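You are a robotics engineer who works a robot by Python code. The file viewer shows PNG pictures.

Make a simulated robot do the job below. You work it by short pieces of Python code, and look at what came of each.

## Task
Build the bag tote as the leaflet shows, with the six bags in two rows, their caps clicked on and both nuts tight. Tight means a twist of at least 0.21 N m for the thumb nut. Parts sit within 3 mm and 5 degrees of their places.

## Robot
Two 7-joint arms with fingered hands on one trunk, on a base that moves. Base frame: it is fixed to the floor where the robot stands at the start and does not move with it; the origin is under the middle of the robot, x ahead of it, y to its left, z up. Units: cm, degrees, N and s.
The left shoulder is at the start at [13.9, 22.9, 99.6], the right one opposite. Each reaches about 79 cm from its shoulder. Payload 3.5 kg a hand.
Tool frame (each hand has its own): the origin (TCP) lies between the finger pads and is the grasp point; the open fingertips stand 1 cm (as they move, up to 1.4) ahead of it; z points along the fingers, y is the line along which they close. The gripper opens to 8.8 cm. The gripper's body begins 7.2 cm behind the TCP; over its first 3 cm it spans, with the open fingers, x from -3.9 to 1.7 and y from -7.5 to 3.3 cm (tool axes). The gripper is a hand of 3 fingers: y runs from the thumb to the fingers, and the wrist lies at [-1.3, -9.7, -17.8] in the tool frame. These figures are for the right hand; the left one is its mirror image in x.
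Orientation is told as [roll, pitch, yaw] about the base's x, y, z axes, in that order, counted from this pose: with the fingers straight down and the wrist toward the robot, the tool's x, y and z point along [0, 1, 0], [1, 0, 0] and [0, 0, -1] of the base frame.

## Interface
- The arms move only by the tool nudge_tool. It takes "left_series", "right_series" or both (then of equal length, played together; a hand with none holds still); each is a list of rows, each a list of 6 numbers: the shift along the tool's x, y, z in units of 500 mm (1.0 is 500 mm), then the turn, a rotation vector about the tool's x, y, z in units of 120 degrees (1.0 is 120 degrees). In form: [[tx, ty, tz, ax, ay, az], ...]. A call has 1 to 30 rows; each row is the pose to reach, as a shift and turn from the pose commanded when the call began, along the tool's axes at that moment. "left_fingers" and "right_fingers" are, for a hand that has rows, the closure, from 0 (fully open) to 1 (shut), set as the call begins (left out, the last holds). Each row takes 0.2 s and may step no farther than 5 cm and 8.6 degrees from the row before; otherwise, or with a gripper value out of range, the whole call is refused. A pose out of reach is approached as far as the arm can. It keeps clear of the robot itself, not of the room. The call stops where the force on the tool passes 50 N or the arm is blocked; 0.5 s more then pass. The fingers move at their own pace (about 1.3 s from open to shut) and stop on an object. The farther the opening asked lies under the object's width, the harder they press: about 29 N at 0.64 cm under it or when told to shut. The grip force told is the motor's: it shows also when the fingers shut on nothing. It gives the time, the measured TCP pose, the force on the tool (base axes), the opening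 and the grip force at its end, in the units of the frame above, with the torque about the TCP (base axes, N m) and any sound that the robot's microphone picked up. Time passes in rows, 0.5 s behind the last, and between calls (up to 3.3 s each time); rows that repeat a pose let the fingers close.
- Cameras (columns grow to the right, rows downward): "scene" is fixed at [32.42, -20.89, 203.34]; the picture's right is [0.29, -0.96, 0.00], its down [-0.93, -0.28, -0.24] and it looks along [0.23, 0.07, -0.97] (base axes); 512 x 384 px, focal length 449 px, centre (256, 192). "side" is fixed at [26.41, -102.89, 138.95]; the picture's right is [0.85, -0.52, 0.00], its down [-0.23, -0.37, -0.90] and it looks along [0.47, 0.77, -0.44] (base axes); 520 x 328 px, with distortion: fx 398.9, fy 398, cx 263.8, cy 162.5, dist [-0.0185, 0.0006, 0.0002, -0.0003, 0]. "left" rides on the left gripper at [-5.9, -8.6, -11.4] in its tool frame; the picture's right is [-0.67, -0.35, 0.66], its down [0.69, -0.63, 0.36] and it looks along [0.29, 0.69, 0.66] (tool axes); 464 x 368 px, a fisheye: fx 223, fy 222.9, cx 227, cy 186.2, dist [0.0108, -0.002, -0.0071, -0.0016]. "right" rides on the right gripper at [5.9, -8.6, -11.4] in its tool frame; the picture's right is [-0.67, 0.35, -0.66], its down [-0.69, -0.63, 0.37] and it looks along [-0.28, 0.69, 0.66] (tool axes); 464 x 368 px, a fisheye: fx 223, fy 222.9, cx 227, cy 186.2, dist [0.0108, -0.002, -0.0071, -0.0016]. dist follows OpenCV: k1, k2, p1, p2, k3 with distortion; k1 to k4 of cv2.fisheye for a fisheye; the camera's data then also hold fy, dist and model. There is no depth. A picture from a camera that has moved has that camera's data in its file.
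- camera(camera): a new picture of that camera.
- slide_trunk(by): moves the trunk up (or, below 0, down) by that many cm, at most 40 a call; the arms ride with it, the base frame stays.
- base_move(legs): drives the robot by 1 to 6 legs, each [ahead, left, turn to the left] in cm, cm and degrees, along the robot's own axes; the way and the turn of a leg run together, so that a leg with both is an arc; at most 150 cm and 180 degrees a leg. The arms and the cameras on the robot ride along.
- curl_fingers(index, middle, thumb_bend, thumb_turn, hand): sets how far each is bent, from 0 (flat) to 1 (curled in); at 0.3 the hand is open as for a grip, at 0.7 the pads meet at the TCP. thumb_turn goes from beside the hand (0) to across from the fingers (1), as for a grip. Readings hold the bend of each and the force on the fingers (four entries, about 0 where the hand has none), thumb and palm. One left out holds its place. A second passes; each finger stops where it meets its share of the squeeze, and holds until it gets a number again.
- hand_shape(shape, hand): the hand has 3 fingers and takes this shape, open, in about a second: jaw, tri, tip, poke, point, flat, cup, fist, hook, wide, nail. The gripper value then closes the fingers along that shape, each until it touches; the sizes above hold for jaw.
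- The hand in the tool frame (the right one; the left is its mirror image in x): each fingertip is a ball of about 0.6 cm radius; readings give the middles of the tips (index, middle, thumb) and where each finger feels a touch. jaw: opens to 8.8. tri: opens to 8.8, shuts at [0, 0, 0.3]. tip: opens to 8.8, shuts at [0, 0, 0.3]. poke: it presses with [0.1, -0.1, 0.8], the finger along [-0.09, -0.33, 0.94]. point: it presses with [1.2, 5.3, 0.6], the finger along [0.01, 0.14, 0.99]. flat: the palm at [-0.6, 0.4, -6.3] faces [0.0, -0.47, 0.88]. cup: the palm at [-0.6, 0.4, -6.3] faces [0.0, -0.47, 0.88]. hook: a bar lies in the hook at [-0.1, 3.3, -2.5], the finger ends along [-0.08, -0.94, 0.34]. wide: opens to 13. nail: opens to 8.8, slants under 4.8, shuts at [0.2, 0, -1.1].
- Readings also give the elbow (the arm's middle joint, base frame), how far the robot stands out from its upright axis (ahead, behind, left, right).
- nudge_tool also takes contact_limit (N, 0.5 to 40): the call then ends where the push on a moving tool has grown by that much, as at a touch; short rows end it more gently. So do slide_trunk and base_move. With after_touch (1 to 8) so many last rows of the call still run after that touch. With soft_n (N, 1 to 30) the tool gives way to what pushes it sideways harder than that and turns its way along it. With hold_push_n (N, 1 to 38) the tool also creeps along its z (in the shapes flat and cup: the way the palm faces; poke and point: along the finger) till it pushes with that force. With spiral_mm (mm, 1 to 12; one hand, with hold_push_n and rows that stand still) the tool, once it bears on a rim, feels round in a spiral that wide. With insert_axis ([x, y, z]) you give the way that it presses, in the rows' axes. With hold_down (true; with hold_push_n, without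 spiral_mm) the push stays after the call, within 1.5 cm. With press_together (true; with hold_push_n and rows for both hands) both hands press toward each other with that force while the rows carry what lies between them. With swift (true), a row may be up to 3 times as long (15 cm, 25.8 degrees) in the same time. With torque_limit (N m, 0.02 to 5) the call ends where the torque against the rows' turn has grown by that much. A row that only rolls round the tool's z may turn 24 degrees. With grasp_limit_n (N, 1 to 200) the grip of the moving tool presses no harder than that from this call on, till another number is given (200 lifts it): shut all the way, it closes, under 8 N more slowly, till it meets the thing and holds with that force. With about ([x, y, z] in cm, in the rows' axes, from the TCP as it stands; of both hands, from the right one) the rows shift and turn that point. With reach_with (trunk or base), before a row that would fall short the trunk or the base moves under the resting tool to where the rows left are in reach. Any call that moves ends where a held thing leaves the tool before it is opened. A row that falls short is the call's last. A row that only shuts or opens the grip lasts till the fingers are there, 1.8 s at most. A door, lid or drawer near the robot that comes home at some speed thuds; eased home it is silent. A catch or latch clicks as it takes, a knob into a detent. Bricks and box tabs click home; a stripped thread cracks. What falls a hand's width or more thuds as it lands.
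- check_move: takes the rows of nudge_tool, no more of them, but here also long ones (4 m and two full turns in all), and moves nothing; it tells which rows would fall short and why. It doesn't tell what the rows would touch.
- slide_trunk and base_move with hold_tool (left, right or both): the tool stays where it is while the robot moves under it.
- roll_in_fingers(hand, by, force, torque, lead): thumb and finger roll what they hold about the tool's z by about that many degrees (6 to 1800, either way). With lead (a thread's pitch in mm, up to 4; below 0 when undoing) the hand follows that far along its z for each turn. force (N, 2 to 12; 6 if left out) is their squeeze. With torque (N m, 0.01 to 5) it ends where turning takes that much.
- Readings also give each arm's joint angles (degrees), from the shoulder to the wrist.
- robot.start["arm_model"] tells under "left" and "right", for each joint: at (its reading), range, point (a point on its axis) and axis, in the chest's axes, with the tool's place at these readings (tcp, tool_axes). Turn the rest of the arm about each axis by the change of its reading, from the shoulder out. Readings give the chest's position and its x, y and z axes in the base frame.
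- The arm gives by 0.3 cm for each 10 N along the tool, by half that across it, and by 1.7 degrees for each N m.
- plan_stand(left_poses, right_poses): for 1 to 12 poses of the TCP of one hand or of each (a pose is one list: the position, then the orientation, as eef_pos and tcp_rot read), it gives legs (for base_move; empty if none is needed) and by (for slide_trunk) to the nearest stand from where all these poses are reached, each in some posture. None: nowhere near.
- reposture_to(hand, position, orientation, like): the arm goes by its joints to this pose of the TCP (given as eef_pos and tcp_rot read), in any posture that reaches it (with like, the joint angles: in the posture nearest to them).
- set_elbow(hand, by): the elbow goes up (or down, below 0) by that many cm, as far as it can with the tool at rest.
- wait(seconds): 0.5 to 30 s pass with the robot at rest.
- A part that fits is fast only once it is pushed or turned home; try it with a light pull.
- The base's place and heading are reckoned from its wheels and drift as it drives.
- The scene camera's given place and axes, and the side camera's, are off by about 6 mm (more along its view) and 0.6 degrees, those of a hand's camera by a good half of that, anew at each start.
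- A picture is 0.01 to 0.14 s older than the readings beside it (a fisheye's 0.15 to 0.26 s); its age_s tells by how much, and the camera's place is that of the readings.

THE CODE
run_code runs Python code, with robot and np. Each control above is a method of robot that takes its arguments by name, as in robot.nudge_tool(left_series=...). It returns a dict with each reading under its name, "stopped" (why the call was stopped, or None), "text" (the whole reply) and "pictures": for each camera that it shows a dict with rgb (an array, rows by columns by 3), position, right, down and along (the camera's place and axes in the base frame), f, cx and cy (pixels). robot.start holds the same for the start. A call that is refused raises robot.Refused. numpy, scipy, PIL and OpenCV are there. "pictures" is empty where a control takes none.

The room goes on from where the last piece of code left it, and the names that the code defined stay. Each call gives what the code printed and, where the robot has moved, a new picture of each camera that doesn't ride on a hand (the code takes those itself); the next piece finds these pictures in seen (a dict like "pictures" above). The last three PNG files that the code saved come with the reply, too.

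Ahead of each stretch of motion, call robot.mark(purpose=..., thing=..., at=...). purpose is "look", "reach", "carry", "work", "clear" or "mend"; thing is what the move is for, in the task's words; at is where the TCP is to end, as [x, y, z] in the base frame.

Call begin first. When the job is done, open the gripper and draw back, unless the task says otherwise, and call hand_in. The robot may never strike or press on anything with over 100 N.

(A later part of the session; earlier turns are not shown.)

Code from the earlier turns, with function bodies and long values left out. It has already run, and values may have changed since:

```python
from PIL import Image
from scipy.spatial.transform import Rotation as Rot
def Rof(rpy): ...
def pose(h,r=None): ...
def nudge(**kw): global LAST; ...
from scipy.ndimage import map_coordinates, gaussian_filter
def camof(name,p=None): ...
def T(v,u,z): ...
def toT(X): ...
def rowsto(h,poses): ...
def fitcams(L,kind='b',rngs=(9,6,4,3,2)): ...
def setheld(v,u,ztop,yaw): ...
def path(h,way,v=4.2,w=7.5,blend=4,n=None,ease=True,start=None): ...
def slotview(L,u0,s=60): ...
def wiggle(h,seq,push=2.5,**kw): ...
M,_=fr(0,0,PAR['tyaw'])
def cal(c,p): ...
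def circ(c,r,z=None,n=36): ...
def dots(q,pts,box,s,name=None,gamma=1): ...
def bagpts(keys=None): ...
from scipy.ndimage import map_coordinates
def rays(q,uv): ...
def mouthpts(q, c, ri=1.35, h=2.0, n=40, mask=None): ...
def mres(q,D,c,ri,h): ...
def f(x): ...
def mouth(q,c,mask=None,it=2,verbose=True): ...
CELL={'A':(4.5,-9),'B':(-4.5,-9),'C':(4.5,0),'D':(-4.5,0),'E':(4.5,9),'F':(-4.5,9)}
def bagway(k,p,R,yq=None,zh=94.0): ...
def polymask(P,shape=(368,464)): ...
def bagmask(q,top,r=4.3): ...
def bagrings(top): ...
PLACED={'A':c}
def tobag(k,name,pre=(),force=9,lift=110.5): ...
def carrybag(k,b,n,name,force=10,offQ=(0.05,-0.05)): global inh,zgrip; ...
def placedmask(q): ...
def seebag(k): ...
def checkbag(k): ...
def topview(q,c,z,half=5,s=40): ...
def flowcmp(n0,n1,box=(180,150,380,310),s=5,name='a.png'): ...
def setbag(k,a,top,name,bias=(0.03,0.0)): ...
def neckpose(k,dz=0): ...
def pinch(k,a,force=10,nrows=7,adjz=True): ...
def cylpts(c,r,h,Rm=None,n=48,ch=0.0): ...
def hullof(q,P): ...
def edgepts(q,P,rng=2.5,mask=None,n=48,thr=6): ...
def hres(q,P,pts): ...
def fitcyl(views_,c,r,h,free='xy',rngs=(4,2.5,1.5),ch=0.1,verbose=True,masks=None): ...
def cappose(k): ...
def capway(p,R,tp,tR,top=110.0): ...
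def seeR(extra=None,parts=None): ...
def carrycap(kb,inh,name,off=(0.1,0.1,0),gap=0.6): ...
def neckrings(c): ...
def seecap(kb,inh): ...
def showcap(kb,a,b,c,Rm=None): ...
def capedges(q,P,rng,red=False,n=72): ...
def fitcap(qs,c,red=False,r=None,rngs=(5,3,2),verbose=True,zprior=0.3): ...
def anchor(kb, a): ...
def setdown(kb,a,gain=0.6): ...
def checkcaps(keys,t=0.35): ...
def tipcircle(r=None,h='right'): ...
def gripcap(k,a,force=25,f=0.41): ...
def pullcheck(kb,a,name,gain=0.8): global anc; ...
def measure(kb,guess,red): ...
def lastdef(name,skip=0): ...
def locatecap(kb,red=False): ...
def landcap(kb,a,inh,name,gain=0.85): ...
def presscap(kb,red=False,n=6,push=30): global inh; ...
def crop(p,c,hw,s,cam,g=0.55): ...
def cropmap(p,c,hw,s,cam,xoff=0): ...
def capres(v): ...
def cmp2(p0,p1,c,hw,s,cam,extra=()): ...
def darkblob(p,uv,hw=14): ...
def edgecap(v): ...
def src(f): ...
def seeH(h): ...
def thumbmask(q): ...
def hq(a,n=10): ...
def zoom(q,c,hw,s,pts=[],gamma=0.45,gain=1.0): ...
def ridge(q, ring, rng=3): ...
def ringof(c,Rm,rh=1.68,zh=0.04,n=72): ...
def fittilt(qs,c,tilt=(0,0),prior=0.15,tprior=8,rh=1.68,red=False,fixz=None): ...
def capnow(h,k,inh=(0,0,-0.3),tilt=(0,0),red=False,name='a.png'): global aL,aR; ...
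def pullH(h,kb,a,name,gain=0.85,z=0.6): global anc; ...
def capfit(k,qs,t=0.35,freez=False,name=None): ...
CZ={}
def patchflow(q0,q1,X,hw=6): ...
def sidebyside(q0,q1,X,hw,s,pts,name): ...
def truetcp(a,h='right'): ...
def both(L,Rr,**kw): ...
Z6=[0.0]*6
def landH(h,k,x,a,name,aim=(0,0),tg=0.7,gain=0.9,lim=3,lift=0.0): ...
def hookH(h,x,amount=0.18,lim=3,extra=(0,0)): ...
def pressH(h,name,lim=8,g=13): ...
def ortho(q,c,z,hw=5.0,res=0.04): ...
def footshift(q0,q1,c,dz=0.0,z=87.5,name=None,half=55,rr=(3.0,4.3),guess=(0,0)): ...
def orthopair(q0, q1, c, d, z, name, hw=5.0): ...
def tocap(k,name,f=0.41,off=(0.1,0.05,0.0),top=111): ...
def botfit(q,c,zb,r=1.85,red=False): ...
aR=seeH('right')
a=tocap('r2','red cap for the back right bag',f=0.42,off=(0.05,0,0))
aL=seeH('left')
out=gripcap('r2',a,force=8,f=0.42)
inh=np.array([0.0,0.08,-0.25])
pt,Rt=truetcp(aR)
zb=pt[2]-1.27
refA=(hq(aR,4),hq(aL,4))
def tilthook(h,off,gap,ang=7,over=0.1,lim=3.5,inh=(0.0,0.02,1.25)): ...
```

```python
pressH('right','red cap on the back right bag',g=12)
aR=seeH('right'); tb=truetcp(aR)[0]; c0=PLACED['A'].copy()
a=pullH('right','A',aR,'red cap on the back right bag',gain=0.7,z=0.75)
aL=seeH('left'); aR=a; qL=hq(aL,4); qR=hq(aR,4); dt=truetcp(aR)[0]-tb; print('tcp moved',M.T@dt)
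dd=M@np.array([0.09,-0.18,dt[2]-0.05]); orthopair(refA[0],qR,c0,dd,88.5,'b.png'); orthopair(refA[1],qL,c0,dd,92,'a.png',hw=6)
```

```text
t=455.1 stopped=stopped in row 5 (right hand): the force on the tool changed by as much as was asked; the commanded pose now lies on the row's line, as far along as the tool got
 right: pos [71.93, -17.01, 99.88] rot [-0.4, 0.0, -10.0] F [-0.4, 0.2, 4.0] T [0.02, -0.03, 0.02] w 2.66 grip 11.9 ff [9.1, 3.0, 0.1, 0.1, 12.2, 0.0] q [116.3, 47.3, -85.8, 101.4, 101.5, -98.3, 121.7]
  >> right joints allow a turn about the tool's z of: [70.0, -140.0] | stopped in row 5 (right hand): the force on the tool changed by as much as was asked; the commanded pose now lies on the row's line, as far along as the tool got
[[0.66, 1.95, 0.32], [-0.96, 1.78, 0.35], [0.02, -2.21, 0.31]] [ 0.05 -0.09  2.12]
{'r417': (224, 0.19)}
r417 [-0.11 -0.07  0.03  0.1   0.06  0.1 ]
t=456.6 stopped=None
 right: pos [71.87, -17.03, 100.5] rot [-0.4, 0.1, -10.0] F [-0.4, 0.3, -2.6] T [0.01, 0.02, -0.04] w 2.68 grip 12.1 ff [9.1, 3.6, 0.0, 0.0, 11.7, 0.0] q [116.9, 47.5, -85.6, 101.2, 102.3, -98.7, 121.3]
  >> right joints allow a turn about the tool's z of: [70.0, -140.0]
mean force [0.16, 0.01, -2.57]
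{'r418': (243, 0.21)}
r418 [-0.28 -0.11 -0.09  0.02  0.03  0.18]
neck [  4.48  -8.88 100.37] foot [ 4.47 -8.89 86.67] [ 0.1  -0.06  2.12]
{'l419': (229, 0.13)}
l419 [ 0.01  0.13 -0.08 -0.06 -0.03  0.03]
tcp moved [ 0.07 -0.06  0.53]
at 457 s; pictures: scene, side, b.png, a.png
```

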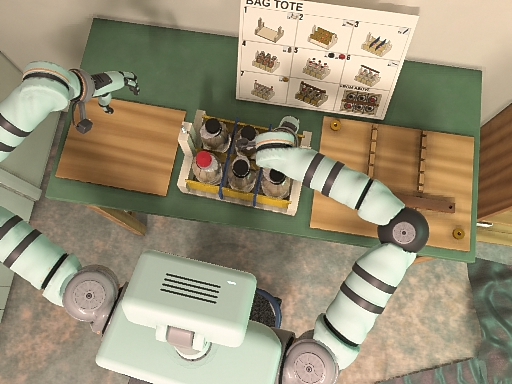

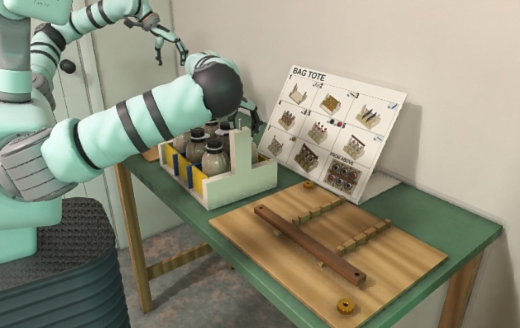

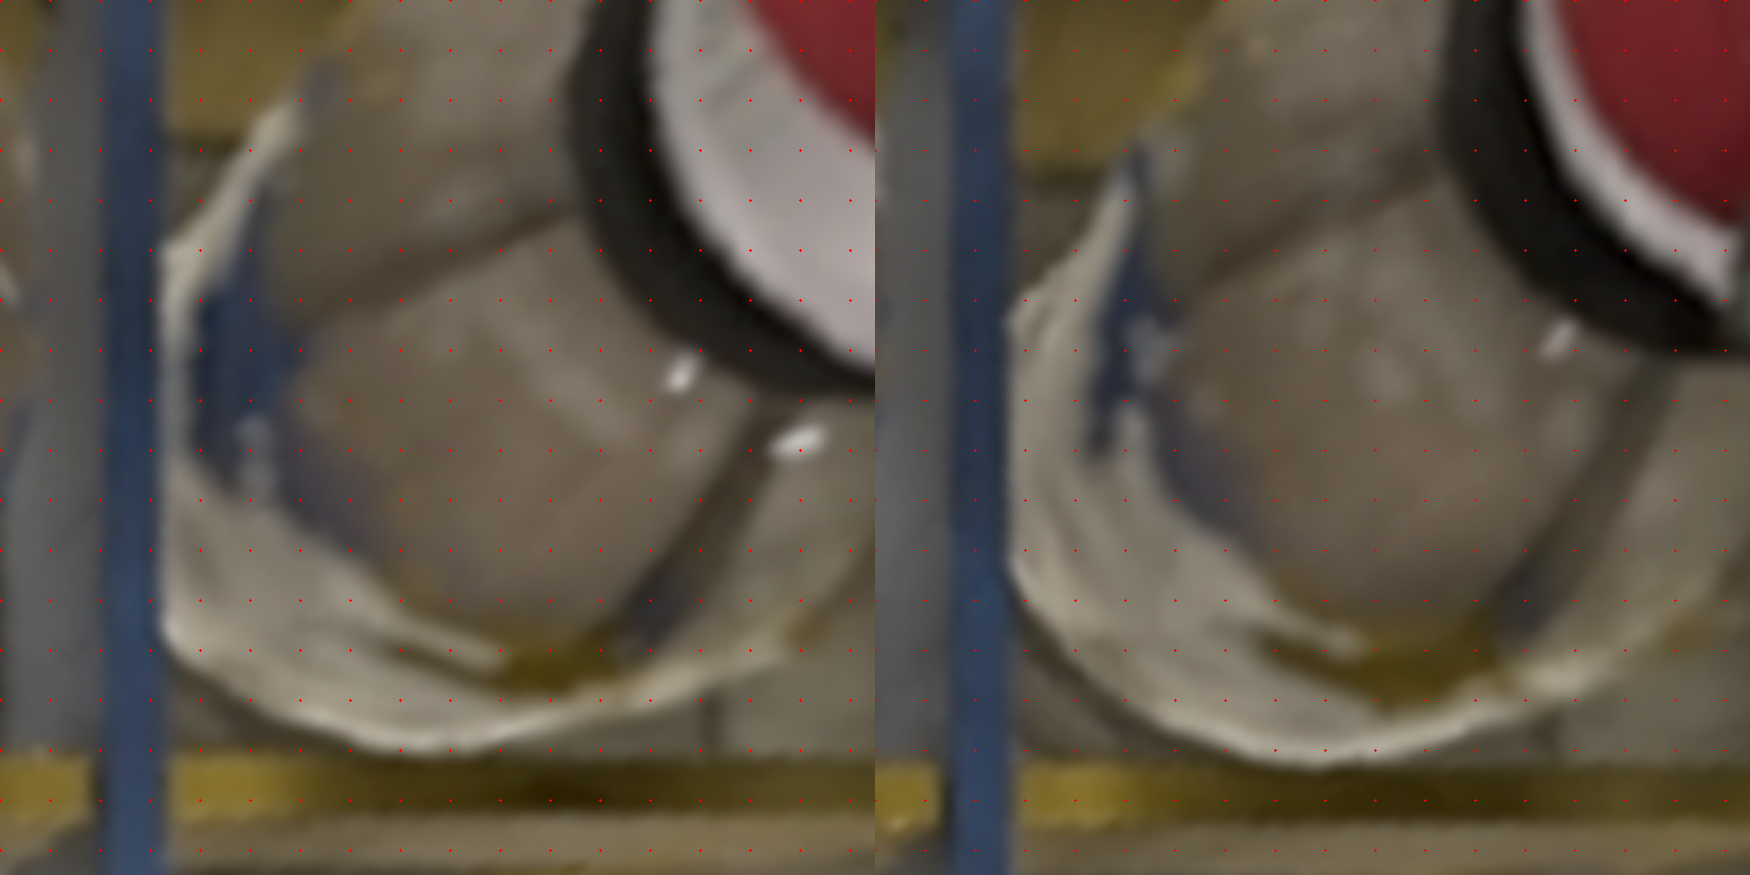

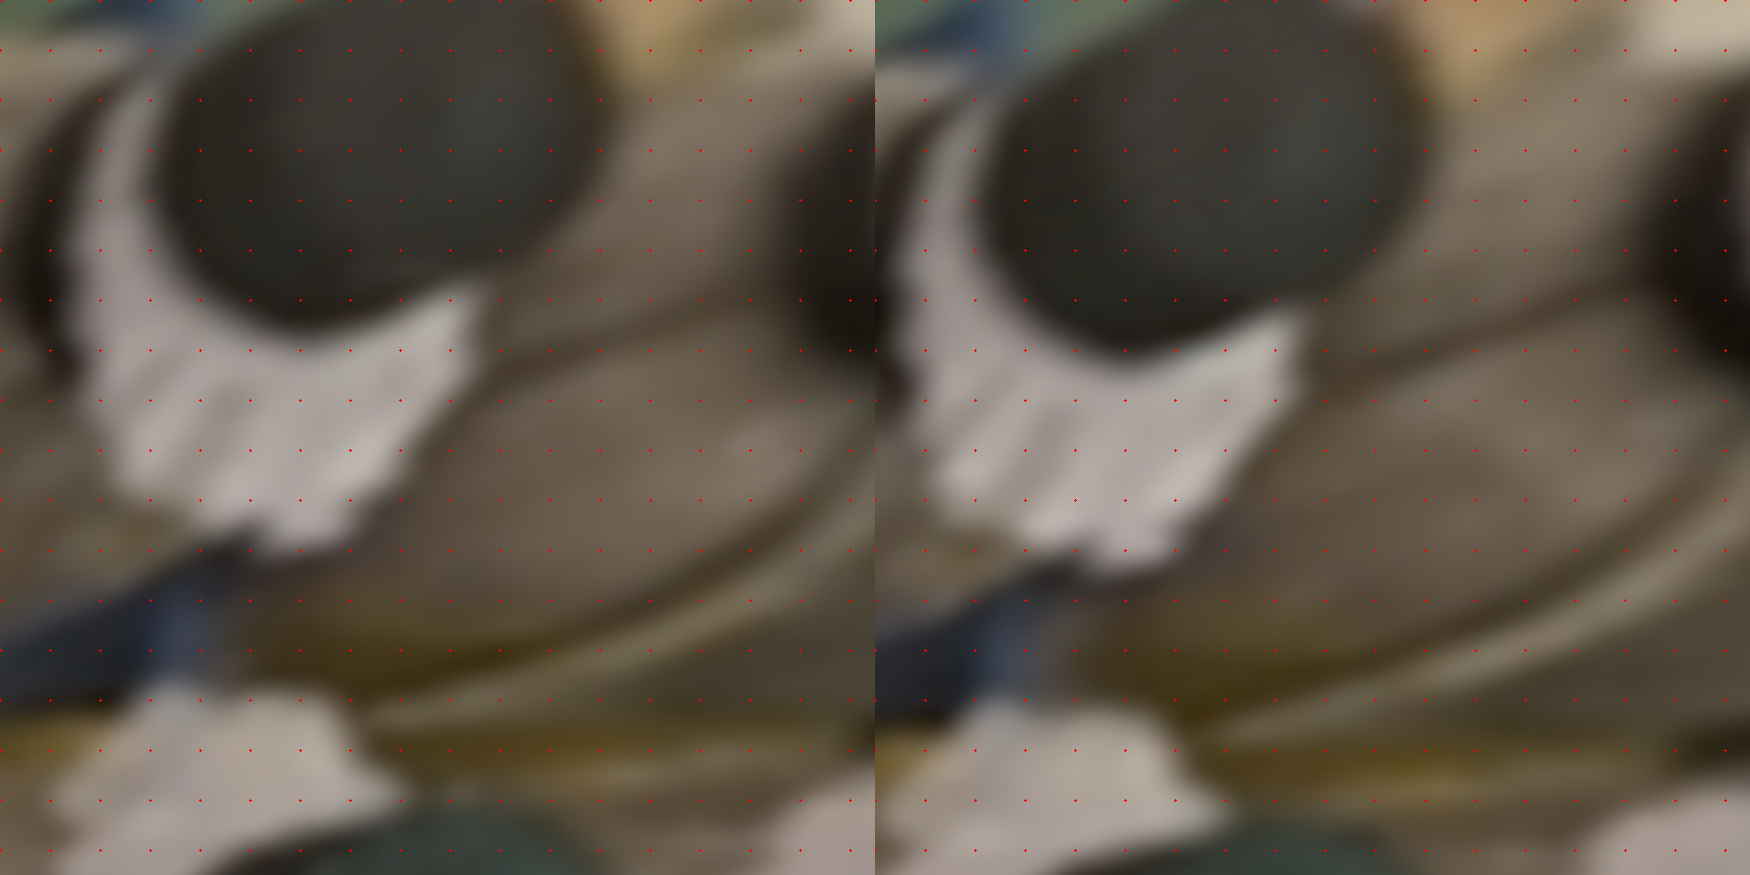

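```python
p,R=pose('right'); d=M@np.array([0.11,0.25,0])
robot.mark(purpose='carry',thing='back right bag',at=list(p+d-[0,0,0.55]))
r=nudge(right_series=rowsto('right',[(p+d*0.5,R)]+[(p+d-[0,0,z],R) for z in [0.0]+list(np.arange(0.14,1.4,0.14))]),contact_limit=4)
robot.mark(purpose='clear',thing='back right bag',at=list(pose('right')[0]))
r=nudge(right_series=[Z6],right_fingers=0.4)
aL=seeH('left'); aR=seeH('right'); qL=hq(aL,5); qR=hq(aR,5)
PLACED['A']=T(4.5,-9,99.84); ca=capfit('A',[qR,qL],t=0.42,freez=True); capfit('A',[qR],t=0.42); capfit('A',[qL],t=0.42); CZ['A']=ca; PLACED['A']=np.r_[ca[:2],99.84]
dd=M@np.array([0.09,-0.18,0.0]); orthopair(refA[0],qR,c0,dd,88.0,'b.png')
for k in 'CEF': capfit(k,[qR,qL],t=0.42); capfit(k,[qR],t=0.42)
Image.fromarray(qR['rgb']).resize((1392,1104),Image.BICUBIC).save('a.png')
```

```text
t=459.0 stopped=stopped in row 9 (right hand): the force on the tool changed by as much as was asked; the commanded pose now lies on the row's line, as far along as the tool got
 right: pos [72.0, -16.85, 99.82] rot [-0.4, 0.1, -10.0] F [0.0, -1.0, 1.0] T [0.0, -0.02, 0.0] w 2.67 grip 11.5 ff [9.3, 4.3, 0.0, 0.0, 12.2, 0.0] q [116.4, 46.9, -85.7, 100.7, 101.5, -98.3, 121.3]
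  >> right joints allow a turn about the tool's z of: [70.0, -140.0] | stopped in row 9 (right hand): the force on the tool changed by as much as was asked; the commanded pose now lies on the row's line, as far along as the tool got
t=460.3 stopped=None
 right: pos [71.99, -16.84, 99.78] rot [-0.4, 0.1, -10.0] F [-0.7, -0.5, 0.1] T [0.02, 0.03, 0.04] w 5.48 grip 0.1 ff [0.0, 0.0, 0.0, 0.1, 0.0, 0.1] q [116.4, 46.9, -85.8, 100.8, 101.5, -98.2, 121.4]
  >> right joints allow a turn about the tool's z of: [70.0, -140.0]
{'l420': (223, 0.13)}
l420 [ 0.    0.13 -0.1  -0.07 -0.03  0.03]
{'r421': (208, 0.2)}
r421 [-0.14 -0.01  0.05  0.09  0.06  0.05]
A cap at [ 5.06 -9.49 99.59] err [ 0.56 -0.49] 0.75 r 1.73 [3, 14]
A cap at [  4.44  -8.81 100.26] err [-0.06  0.19] 0.2 r 1.88 [4]
A cap at [  4.68  -8.56 100.26] err [0.18 0.44] 0.48 r 1.69 [14]
C cap at [  4.29   0.09 100.26] err [-0.21  0.09] 0.23 r 1.86 [31, 40]
C cap at [  4.31   0.1  100.26] err [-0.19  0.1 ] 0.21 r 1.89 [32]
E cap at [  4.36   9.05 100.26] err [-0.14  0.05] 0.15 r 1.88 [28, 11]
E cap at [  4.32   9.12 100.26] err [-0.18  0.12] 0.21 r 1.94 [26]
F cap at [ -4.46   9.3  100.26] err [0.04 0.3 ] 0.31 r 1.81 [0, 25]
F cap at [ -4.45   9.08 100.26] err [0.05 0.08] 0.09 r 1.8 [0]
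at 460 s; pictures: scene, side, b.png, a.png
```

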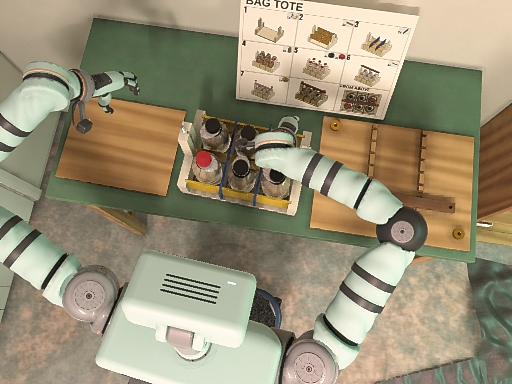

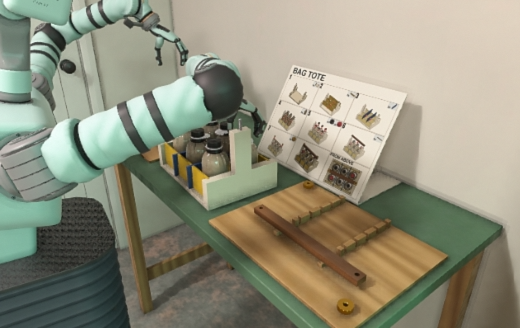

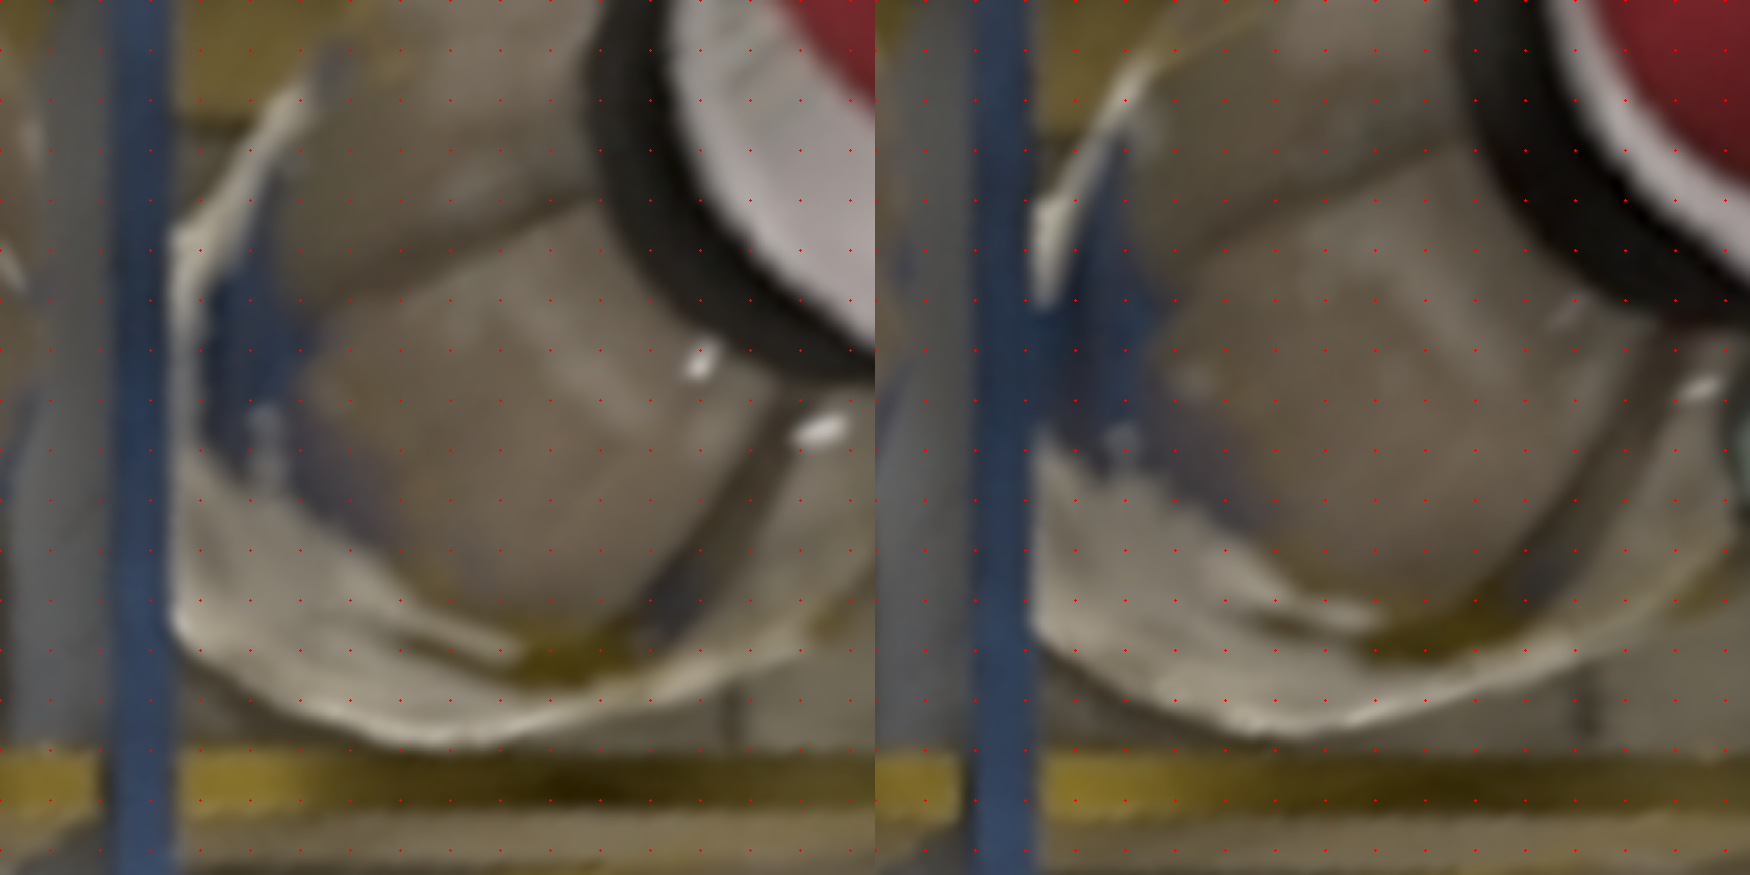

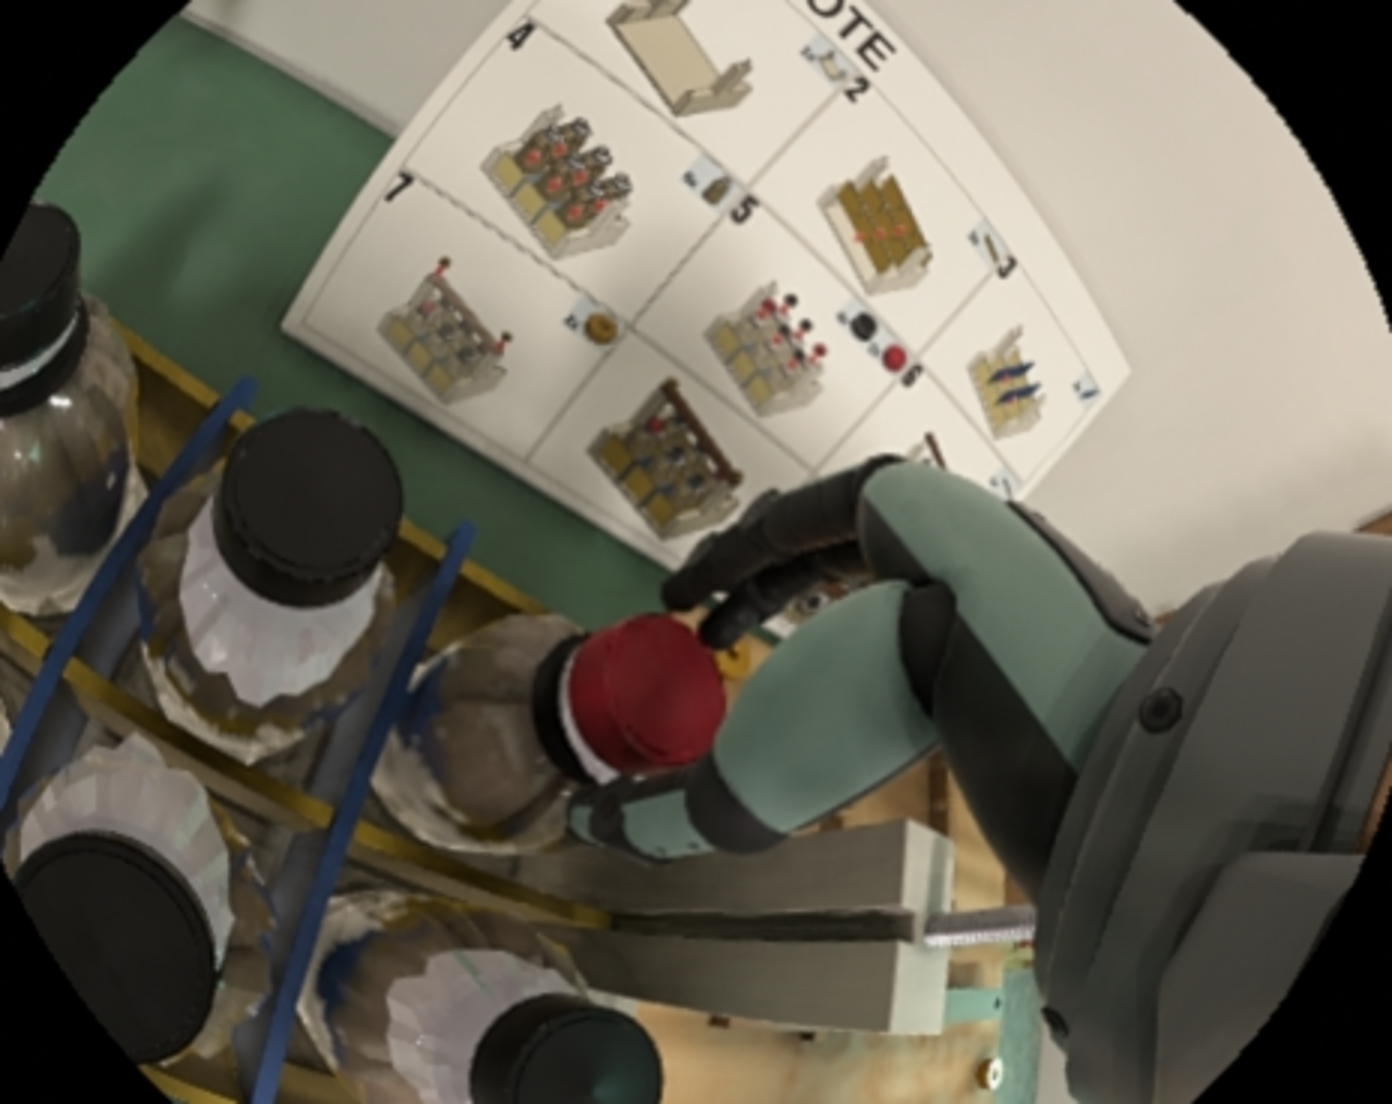

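```python
_capedges0=capedges
def capedges(q,P,rng,red=False,n=72):
    if not red: return _capedges0(q,P,rng,False,n)
    V,eq=hullof(q,P); V=np.vstack([V,V[:1]]); s=np.r_[0,np.cumsum(np.linalg.norm(np.diff(V,axis=0),axis=1))]
    t=np.linspace(0,s[-1],n,endpoint=False); X=np.c_[np.interp(t,s,V[:,0]),np.interp(t,s,V[:,1])]
    N=np.roll(X,-1,0)-np.roll(X,1,0); N=np.c_[N[:,1],-N[:,0]]; N/=np.linalg.norm(N,axis=1)[:,None]; N*=np.sign(((X-X.mean(0))*N).sum(1))[:,None]
    im=q['rgb'].astype(float); g=gaussian_filter(im[...,1]-im[...,0],0.4); d=np.arange(-rng,rng+.01,0.1); out=[]
    for x,nn in zip(X,N):
        Q=x+d[:,None]*nn; v=map_coordinates(g,[Q[:,1],Q[:,0]],order=3,prefilter=False); gr=np.gradient(v)*10; i=gr.argmax()
        if gr[i]>6 and 0<i<len(d)-1: out.append(Q[i])
    return np.array(out).reshape(-1,2)
PLACED['A']=T(4.55,-8.85,99.84); ca=capfit('A',[qR,qL],t=0.42,freez=True); c1=capfit('A',[qR],t=0.42); capfit('A',[qL],t=0.42)
P=[cylpts(c1,1.83,1.45,ch=0.2,n=36),cylpts(T(4.5,-9,100.26),1.83,1.45,ch=0.2,n=36)]
Image.fromarray(np.hstack([zoom(qR,c1,45,10,P,gamma=0.7),zoom(qL,c1,22,20,P,gamma=0.7)[:880]if False else np.pad(zoom(qL,c1,22,20,P,gamma=0.7),((10,10),(0,0),(0,0)))])).save('a.png')
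```

```text
A cap at [  4.61  -8.6  100.32] err [0.11 0.4 ] 0.41 r 1.82 [72, 65]
A cap at [  4.64  -8.65 100.26] err [0.14 0.35] 0.38 r 1.84 [68]
A cap at [  4.73  -8.64 100.26] err [0.23 0.36] 0.43 r 1.73 [70]
at 460 s; pictures: a.png
```

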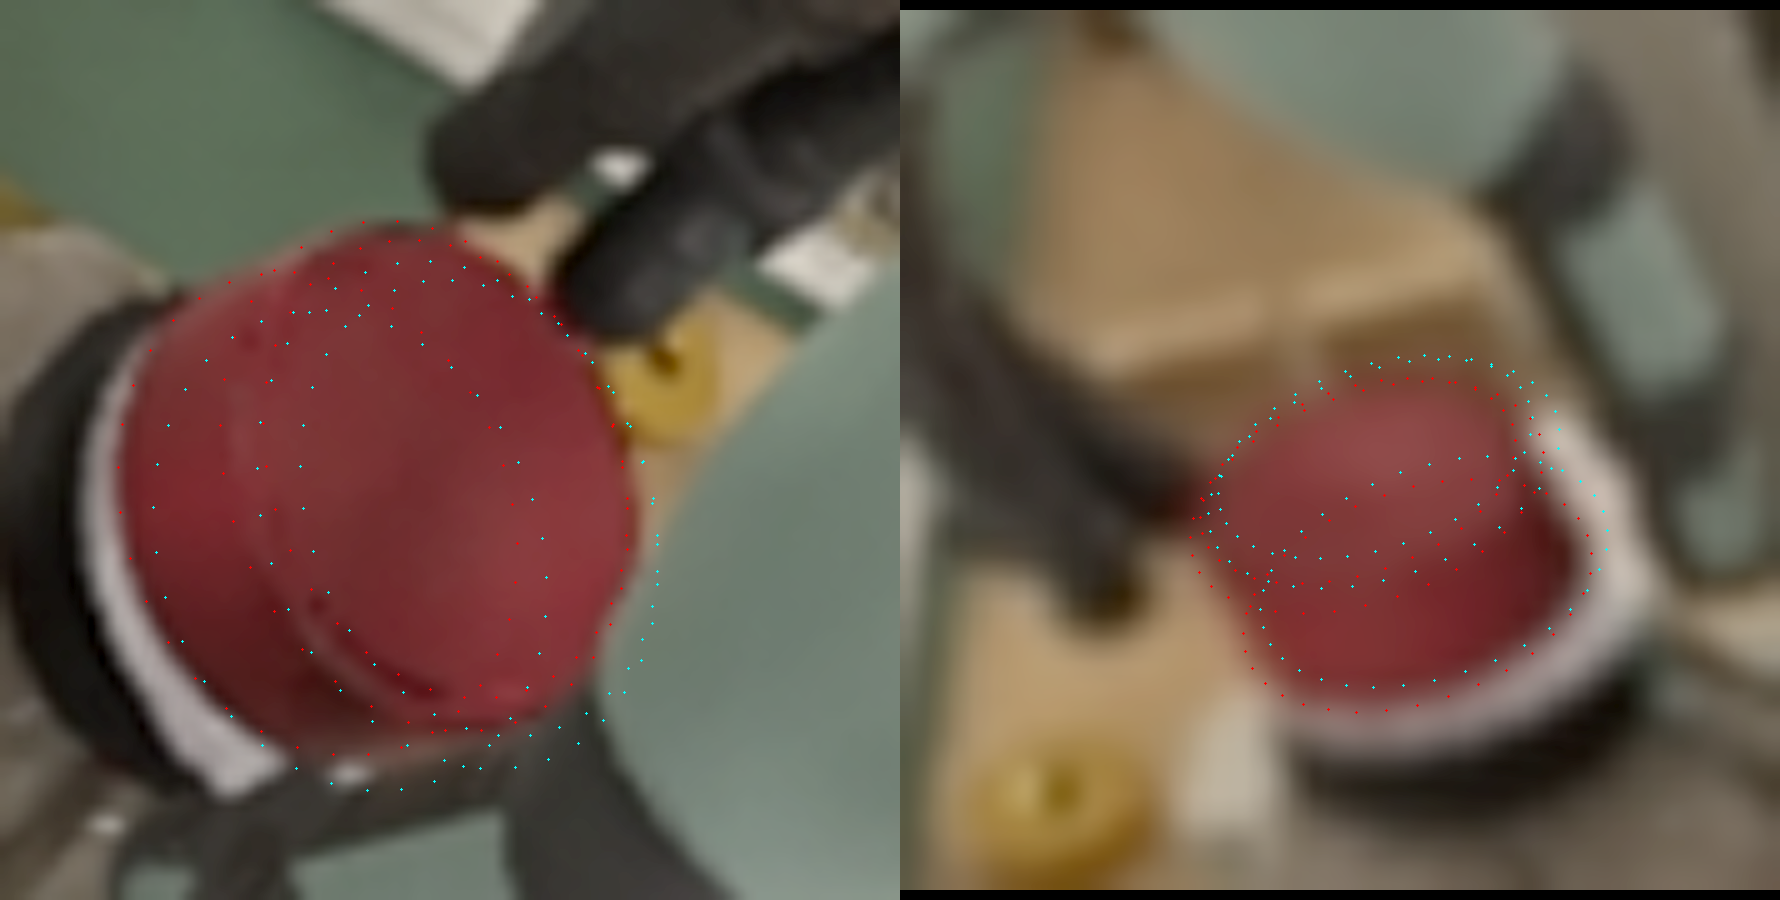

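```python
def regrip_shift(h,k,cpos,a,yaw,name,z=0.65,gain=0.88,bias=(0.03,0)):
    global q0H,cb_,tb_,aL,aR,qL,qR
    PLACED[k]=np.r_[cpos[:2],99.84]; p,R=pose(h); pt,Rt=truetcp(a); Rl=Rof([0,0,yaw]); g=np.r_[cpos[:2],100.0]-Rl@[0.0,-0.03,0]; print('centre by',M.T@(g-pt))
    robot.mark(purpose='mend',thing=name,at=list(T(*CELL[k],100.0)))
    if np.linalg.norm(g-pt)>0.15:
        p1=p+(g-pt)*0.85; R1=Rl@Rt.T@R; r=nudge(**{h+'_series':rowsto(h,[(p1,R1),(p1,R1)])}); a=seeH(h)
    tb_,Rt=truetcp(a); q0H=hq(a,4); cb_=capfit(k,[q0H],t=0.42); print('in tool',Rt.T@(cpos-tb_))
    d=T(CELL[k][0]+bias[0],CELL[k][1]+bias[1],0)-cpos; d[2]=0; d*=gain; p1,R1=pose(h)
    r=nudge(**{h+'_series':rowsto(h,[(p1,R1)]*8+[(p1+[0,0,z*0.5],R1),(p1+[0,0,z],R1),(p1+[0,0,z]+d*0.5,R1),(p1+[0,0,z]+d,R1),(p1+[0,0,z]+d,R1)]),h+'_fingers':1.0},grasp_limit_n=12)
    aL=seeH('left'); aR=seeH('right'); qL=hq(aL,4); qR=hq(aR,4); a,q=(aL,qL) if h=='left' else (aR,qR)
    dt=truetcp(a)[0]-tb_; print('tcp moved',M.T@dt,'-> bag if rigid',toT(cpos+dt))
    PLACED[k]=np.r_[(cpos+dt)[:2],99.84]; ca=capfit(k,[q],t=0.42+dt[2]-0.05); print('cap moved',M.T@(ca-cb_))
    orthopair(q0H,q,cpos,dt-[0,0,0.05],88.0,'b.png')
regrip_shift('right','A',T(4.63,-8.64,100.27),aR,-10,'back right bag, to centre it')
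```

```text
centre by [0.12 0.01 0.23]
t=460.8 stopped=None
 right: pos [72.09, -16.92, 100.03] rot [-0.4, 0.1, -10.0] F [-0.1, -0.7, -0.1] T [0.0, 0.04, 0.0] w 5.55 grip 0.1 ff [0.0, 0.1, 0.1, 0.0, 0.0, 0.0] q [116.6, 47.0, -85.6, 100.6, 101.8, -98.4, 121.1]
  >> right joints allow a turn about the tool's z of: [70.0, -140.0]
{'r422': (213, 0.23)}
r422 [-0.17 -0.05  0.08  0.01 -0.08  0.02]
A cap at [  4.63  -8.64 100.26] err [0.13 0.36] 0.39 r 1.84 [72]
in tool [ 0.04  0.03 -0.36]
t=464.8 stopped=None
 right: pos [72.14, -17.05, 100.76] rot [-0.4, 0.1, -10.0] F [0.1, -0.5, -3.4] T [-0.01, -0.01, -0.01] w 2.73 grip 11.5 ff [8.0, 3.5, 0.0, 0.0, 11.2, 0.1] q [117.2, 47.7, -85.4, 100.9, 102.7, -98.7, 120.7]
  >> right joints allow a turn about the tool's z of: [70.0, -140.0]
{'l423': (229, 0.14)}
l423 [ 0.01  0.13 -0.1  -0.07 -0.04  0.01]
{'r424': (244, 0.22)}
r424 [-0.13 -0.04  0.05  0.03  0.15  0.1 ]
tcp moved [-0.07 -0.31  0.77] -> bag if rigid [  4.56  -8.95 101.04]
A cap at [  4.46  -8.86 100.98] err [-0.04  0.14] 0.15 r 1.87 [52]
cap moved [-0.18 -0.22  0.72]
at 465 s; pictures: scene, side, b.png
```

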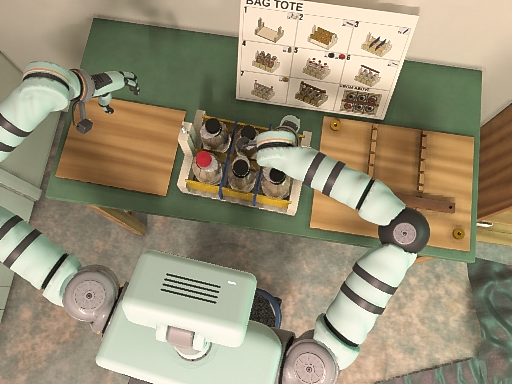

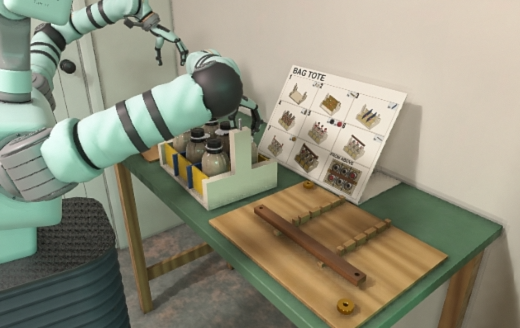

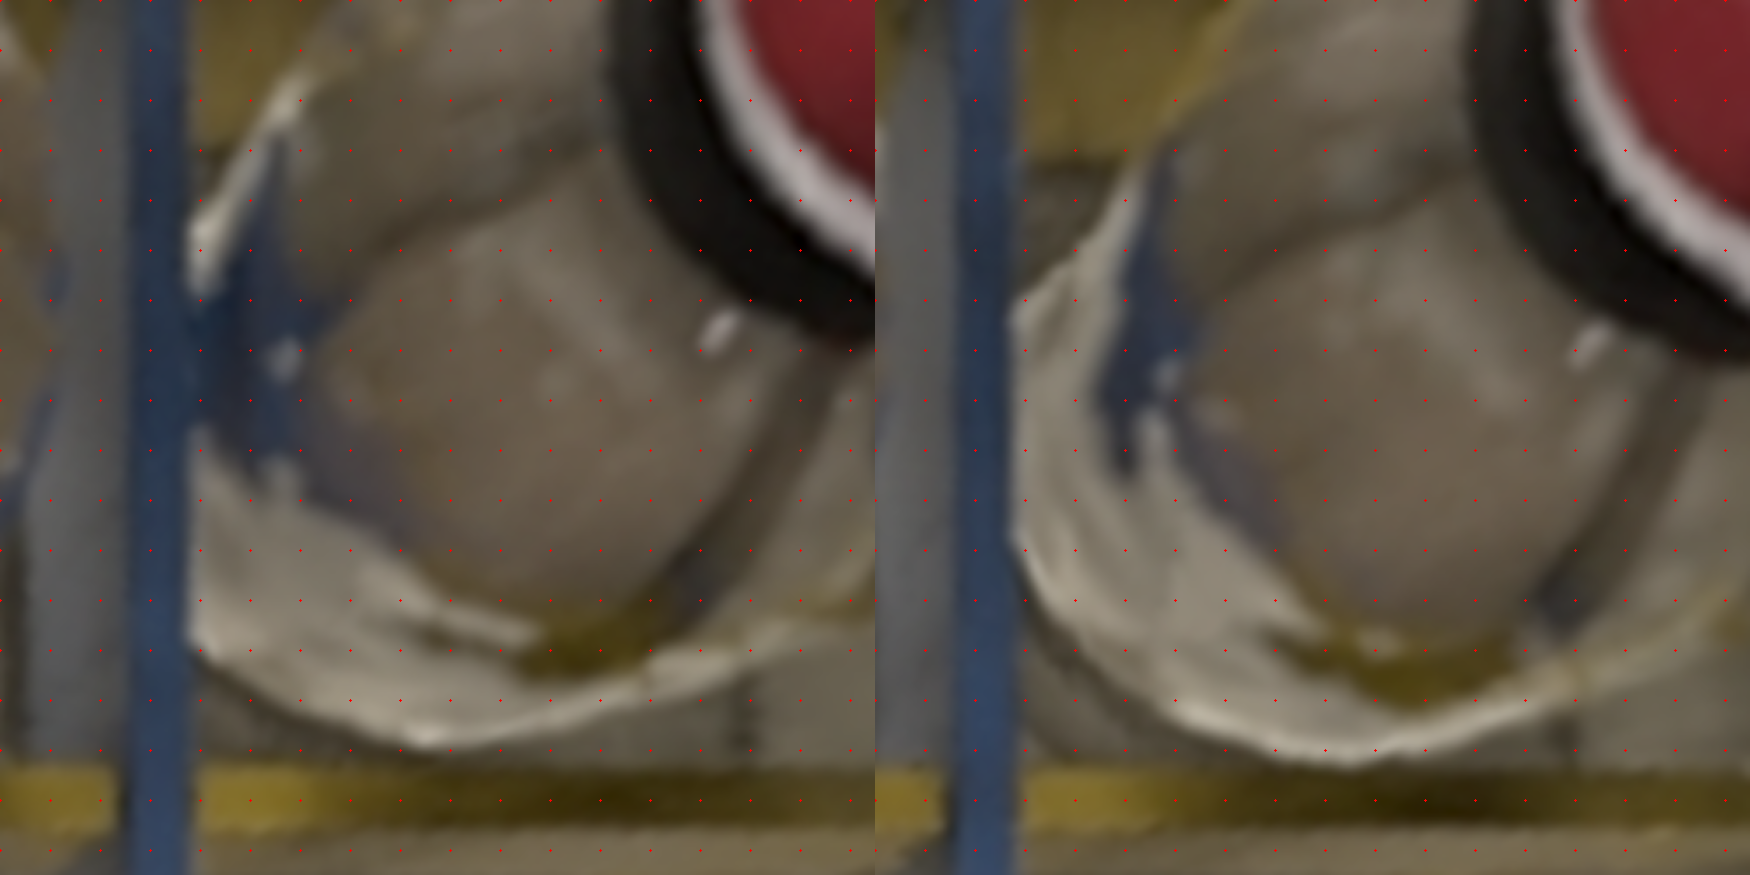

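```python
p,R=pose('right'); d=M@np.array([0.0,-0.06,0]); D=Rot.from_rotvec(M@np.radians([0.9,-0.7,0])).as_matrix(); R1=D@R
robot.mark(purpose='carry',thing='back right bag',at=list(p+d-[0,0,0.75]))
r=nudge(right_series=rowsto('right',[(p+d-[0,0,z],R1) for z in [0.0,0.1]+list(np.arange(0.25,1.6,0.14))]),contact_limit=6)
aR=seeH('right'); qR=hq(aR,5); PLACED['A']=T(4.5,-9,99.84); ca=capfit('A',[qR],t=0.42); dt=ca-cb_; print(M.T@dt, M.T@(truetcp(aR)[0]-tb_))
orthopair(q0H,qR,T(4.63,-8.64,100.27),dt,88.0,'b.png')
```

```text
t=467.5 stopped=stopped in row 10 (right hand): the force on the tool changed by as much as was asked; the commanded pose now lies on the row's line, as far along as the tool got
 right: pos [72.23, -17.26, 100.06] rot [0.9, -0.3, -9.9] F [-0.7, 1.0, 0.0] T [-0.02, 0.0, 0.0] w 2.76 grip 11.7 ff [8.2, 4.0, 0.0, 0.0, 12.0, 0.0] q [115.9, 48.3, -85.2, 101.9, 100.5, -97.2, 121.3]
  >> right joints allow a turn about the tool's z of: [70.0, -140.0] | stopped in row 10 (right hand): the force on the tool changed by as much as was asked; the commanded pose now lies on the row's line, as far along as the tool got
{'r425': (237, 0.2)}
r425 [-0.24 -0.02  0.11  0.    0.12  0.09]
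A cap at [  4.58  -8.92 100.26] err [0.08 0.08] 0.11 r 1.85 [53]
[-0.06 -0.28  0.  ] [-0.01 -0.35  0.07]
at 467 s; pictures: scene, side, b.png
```

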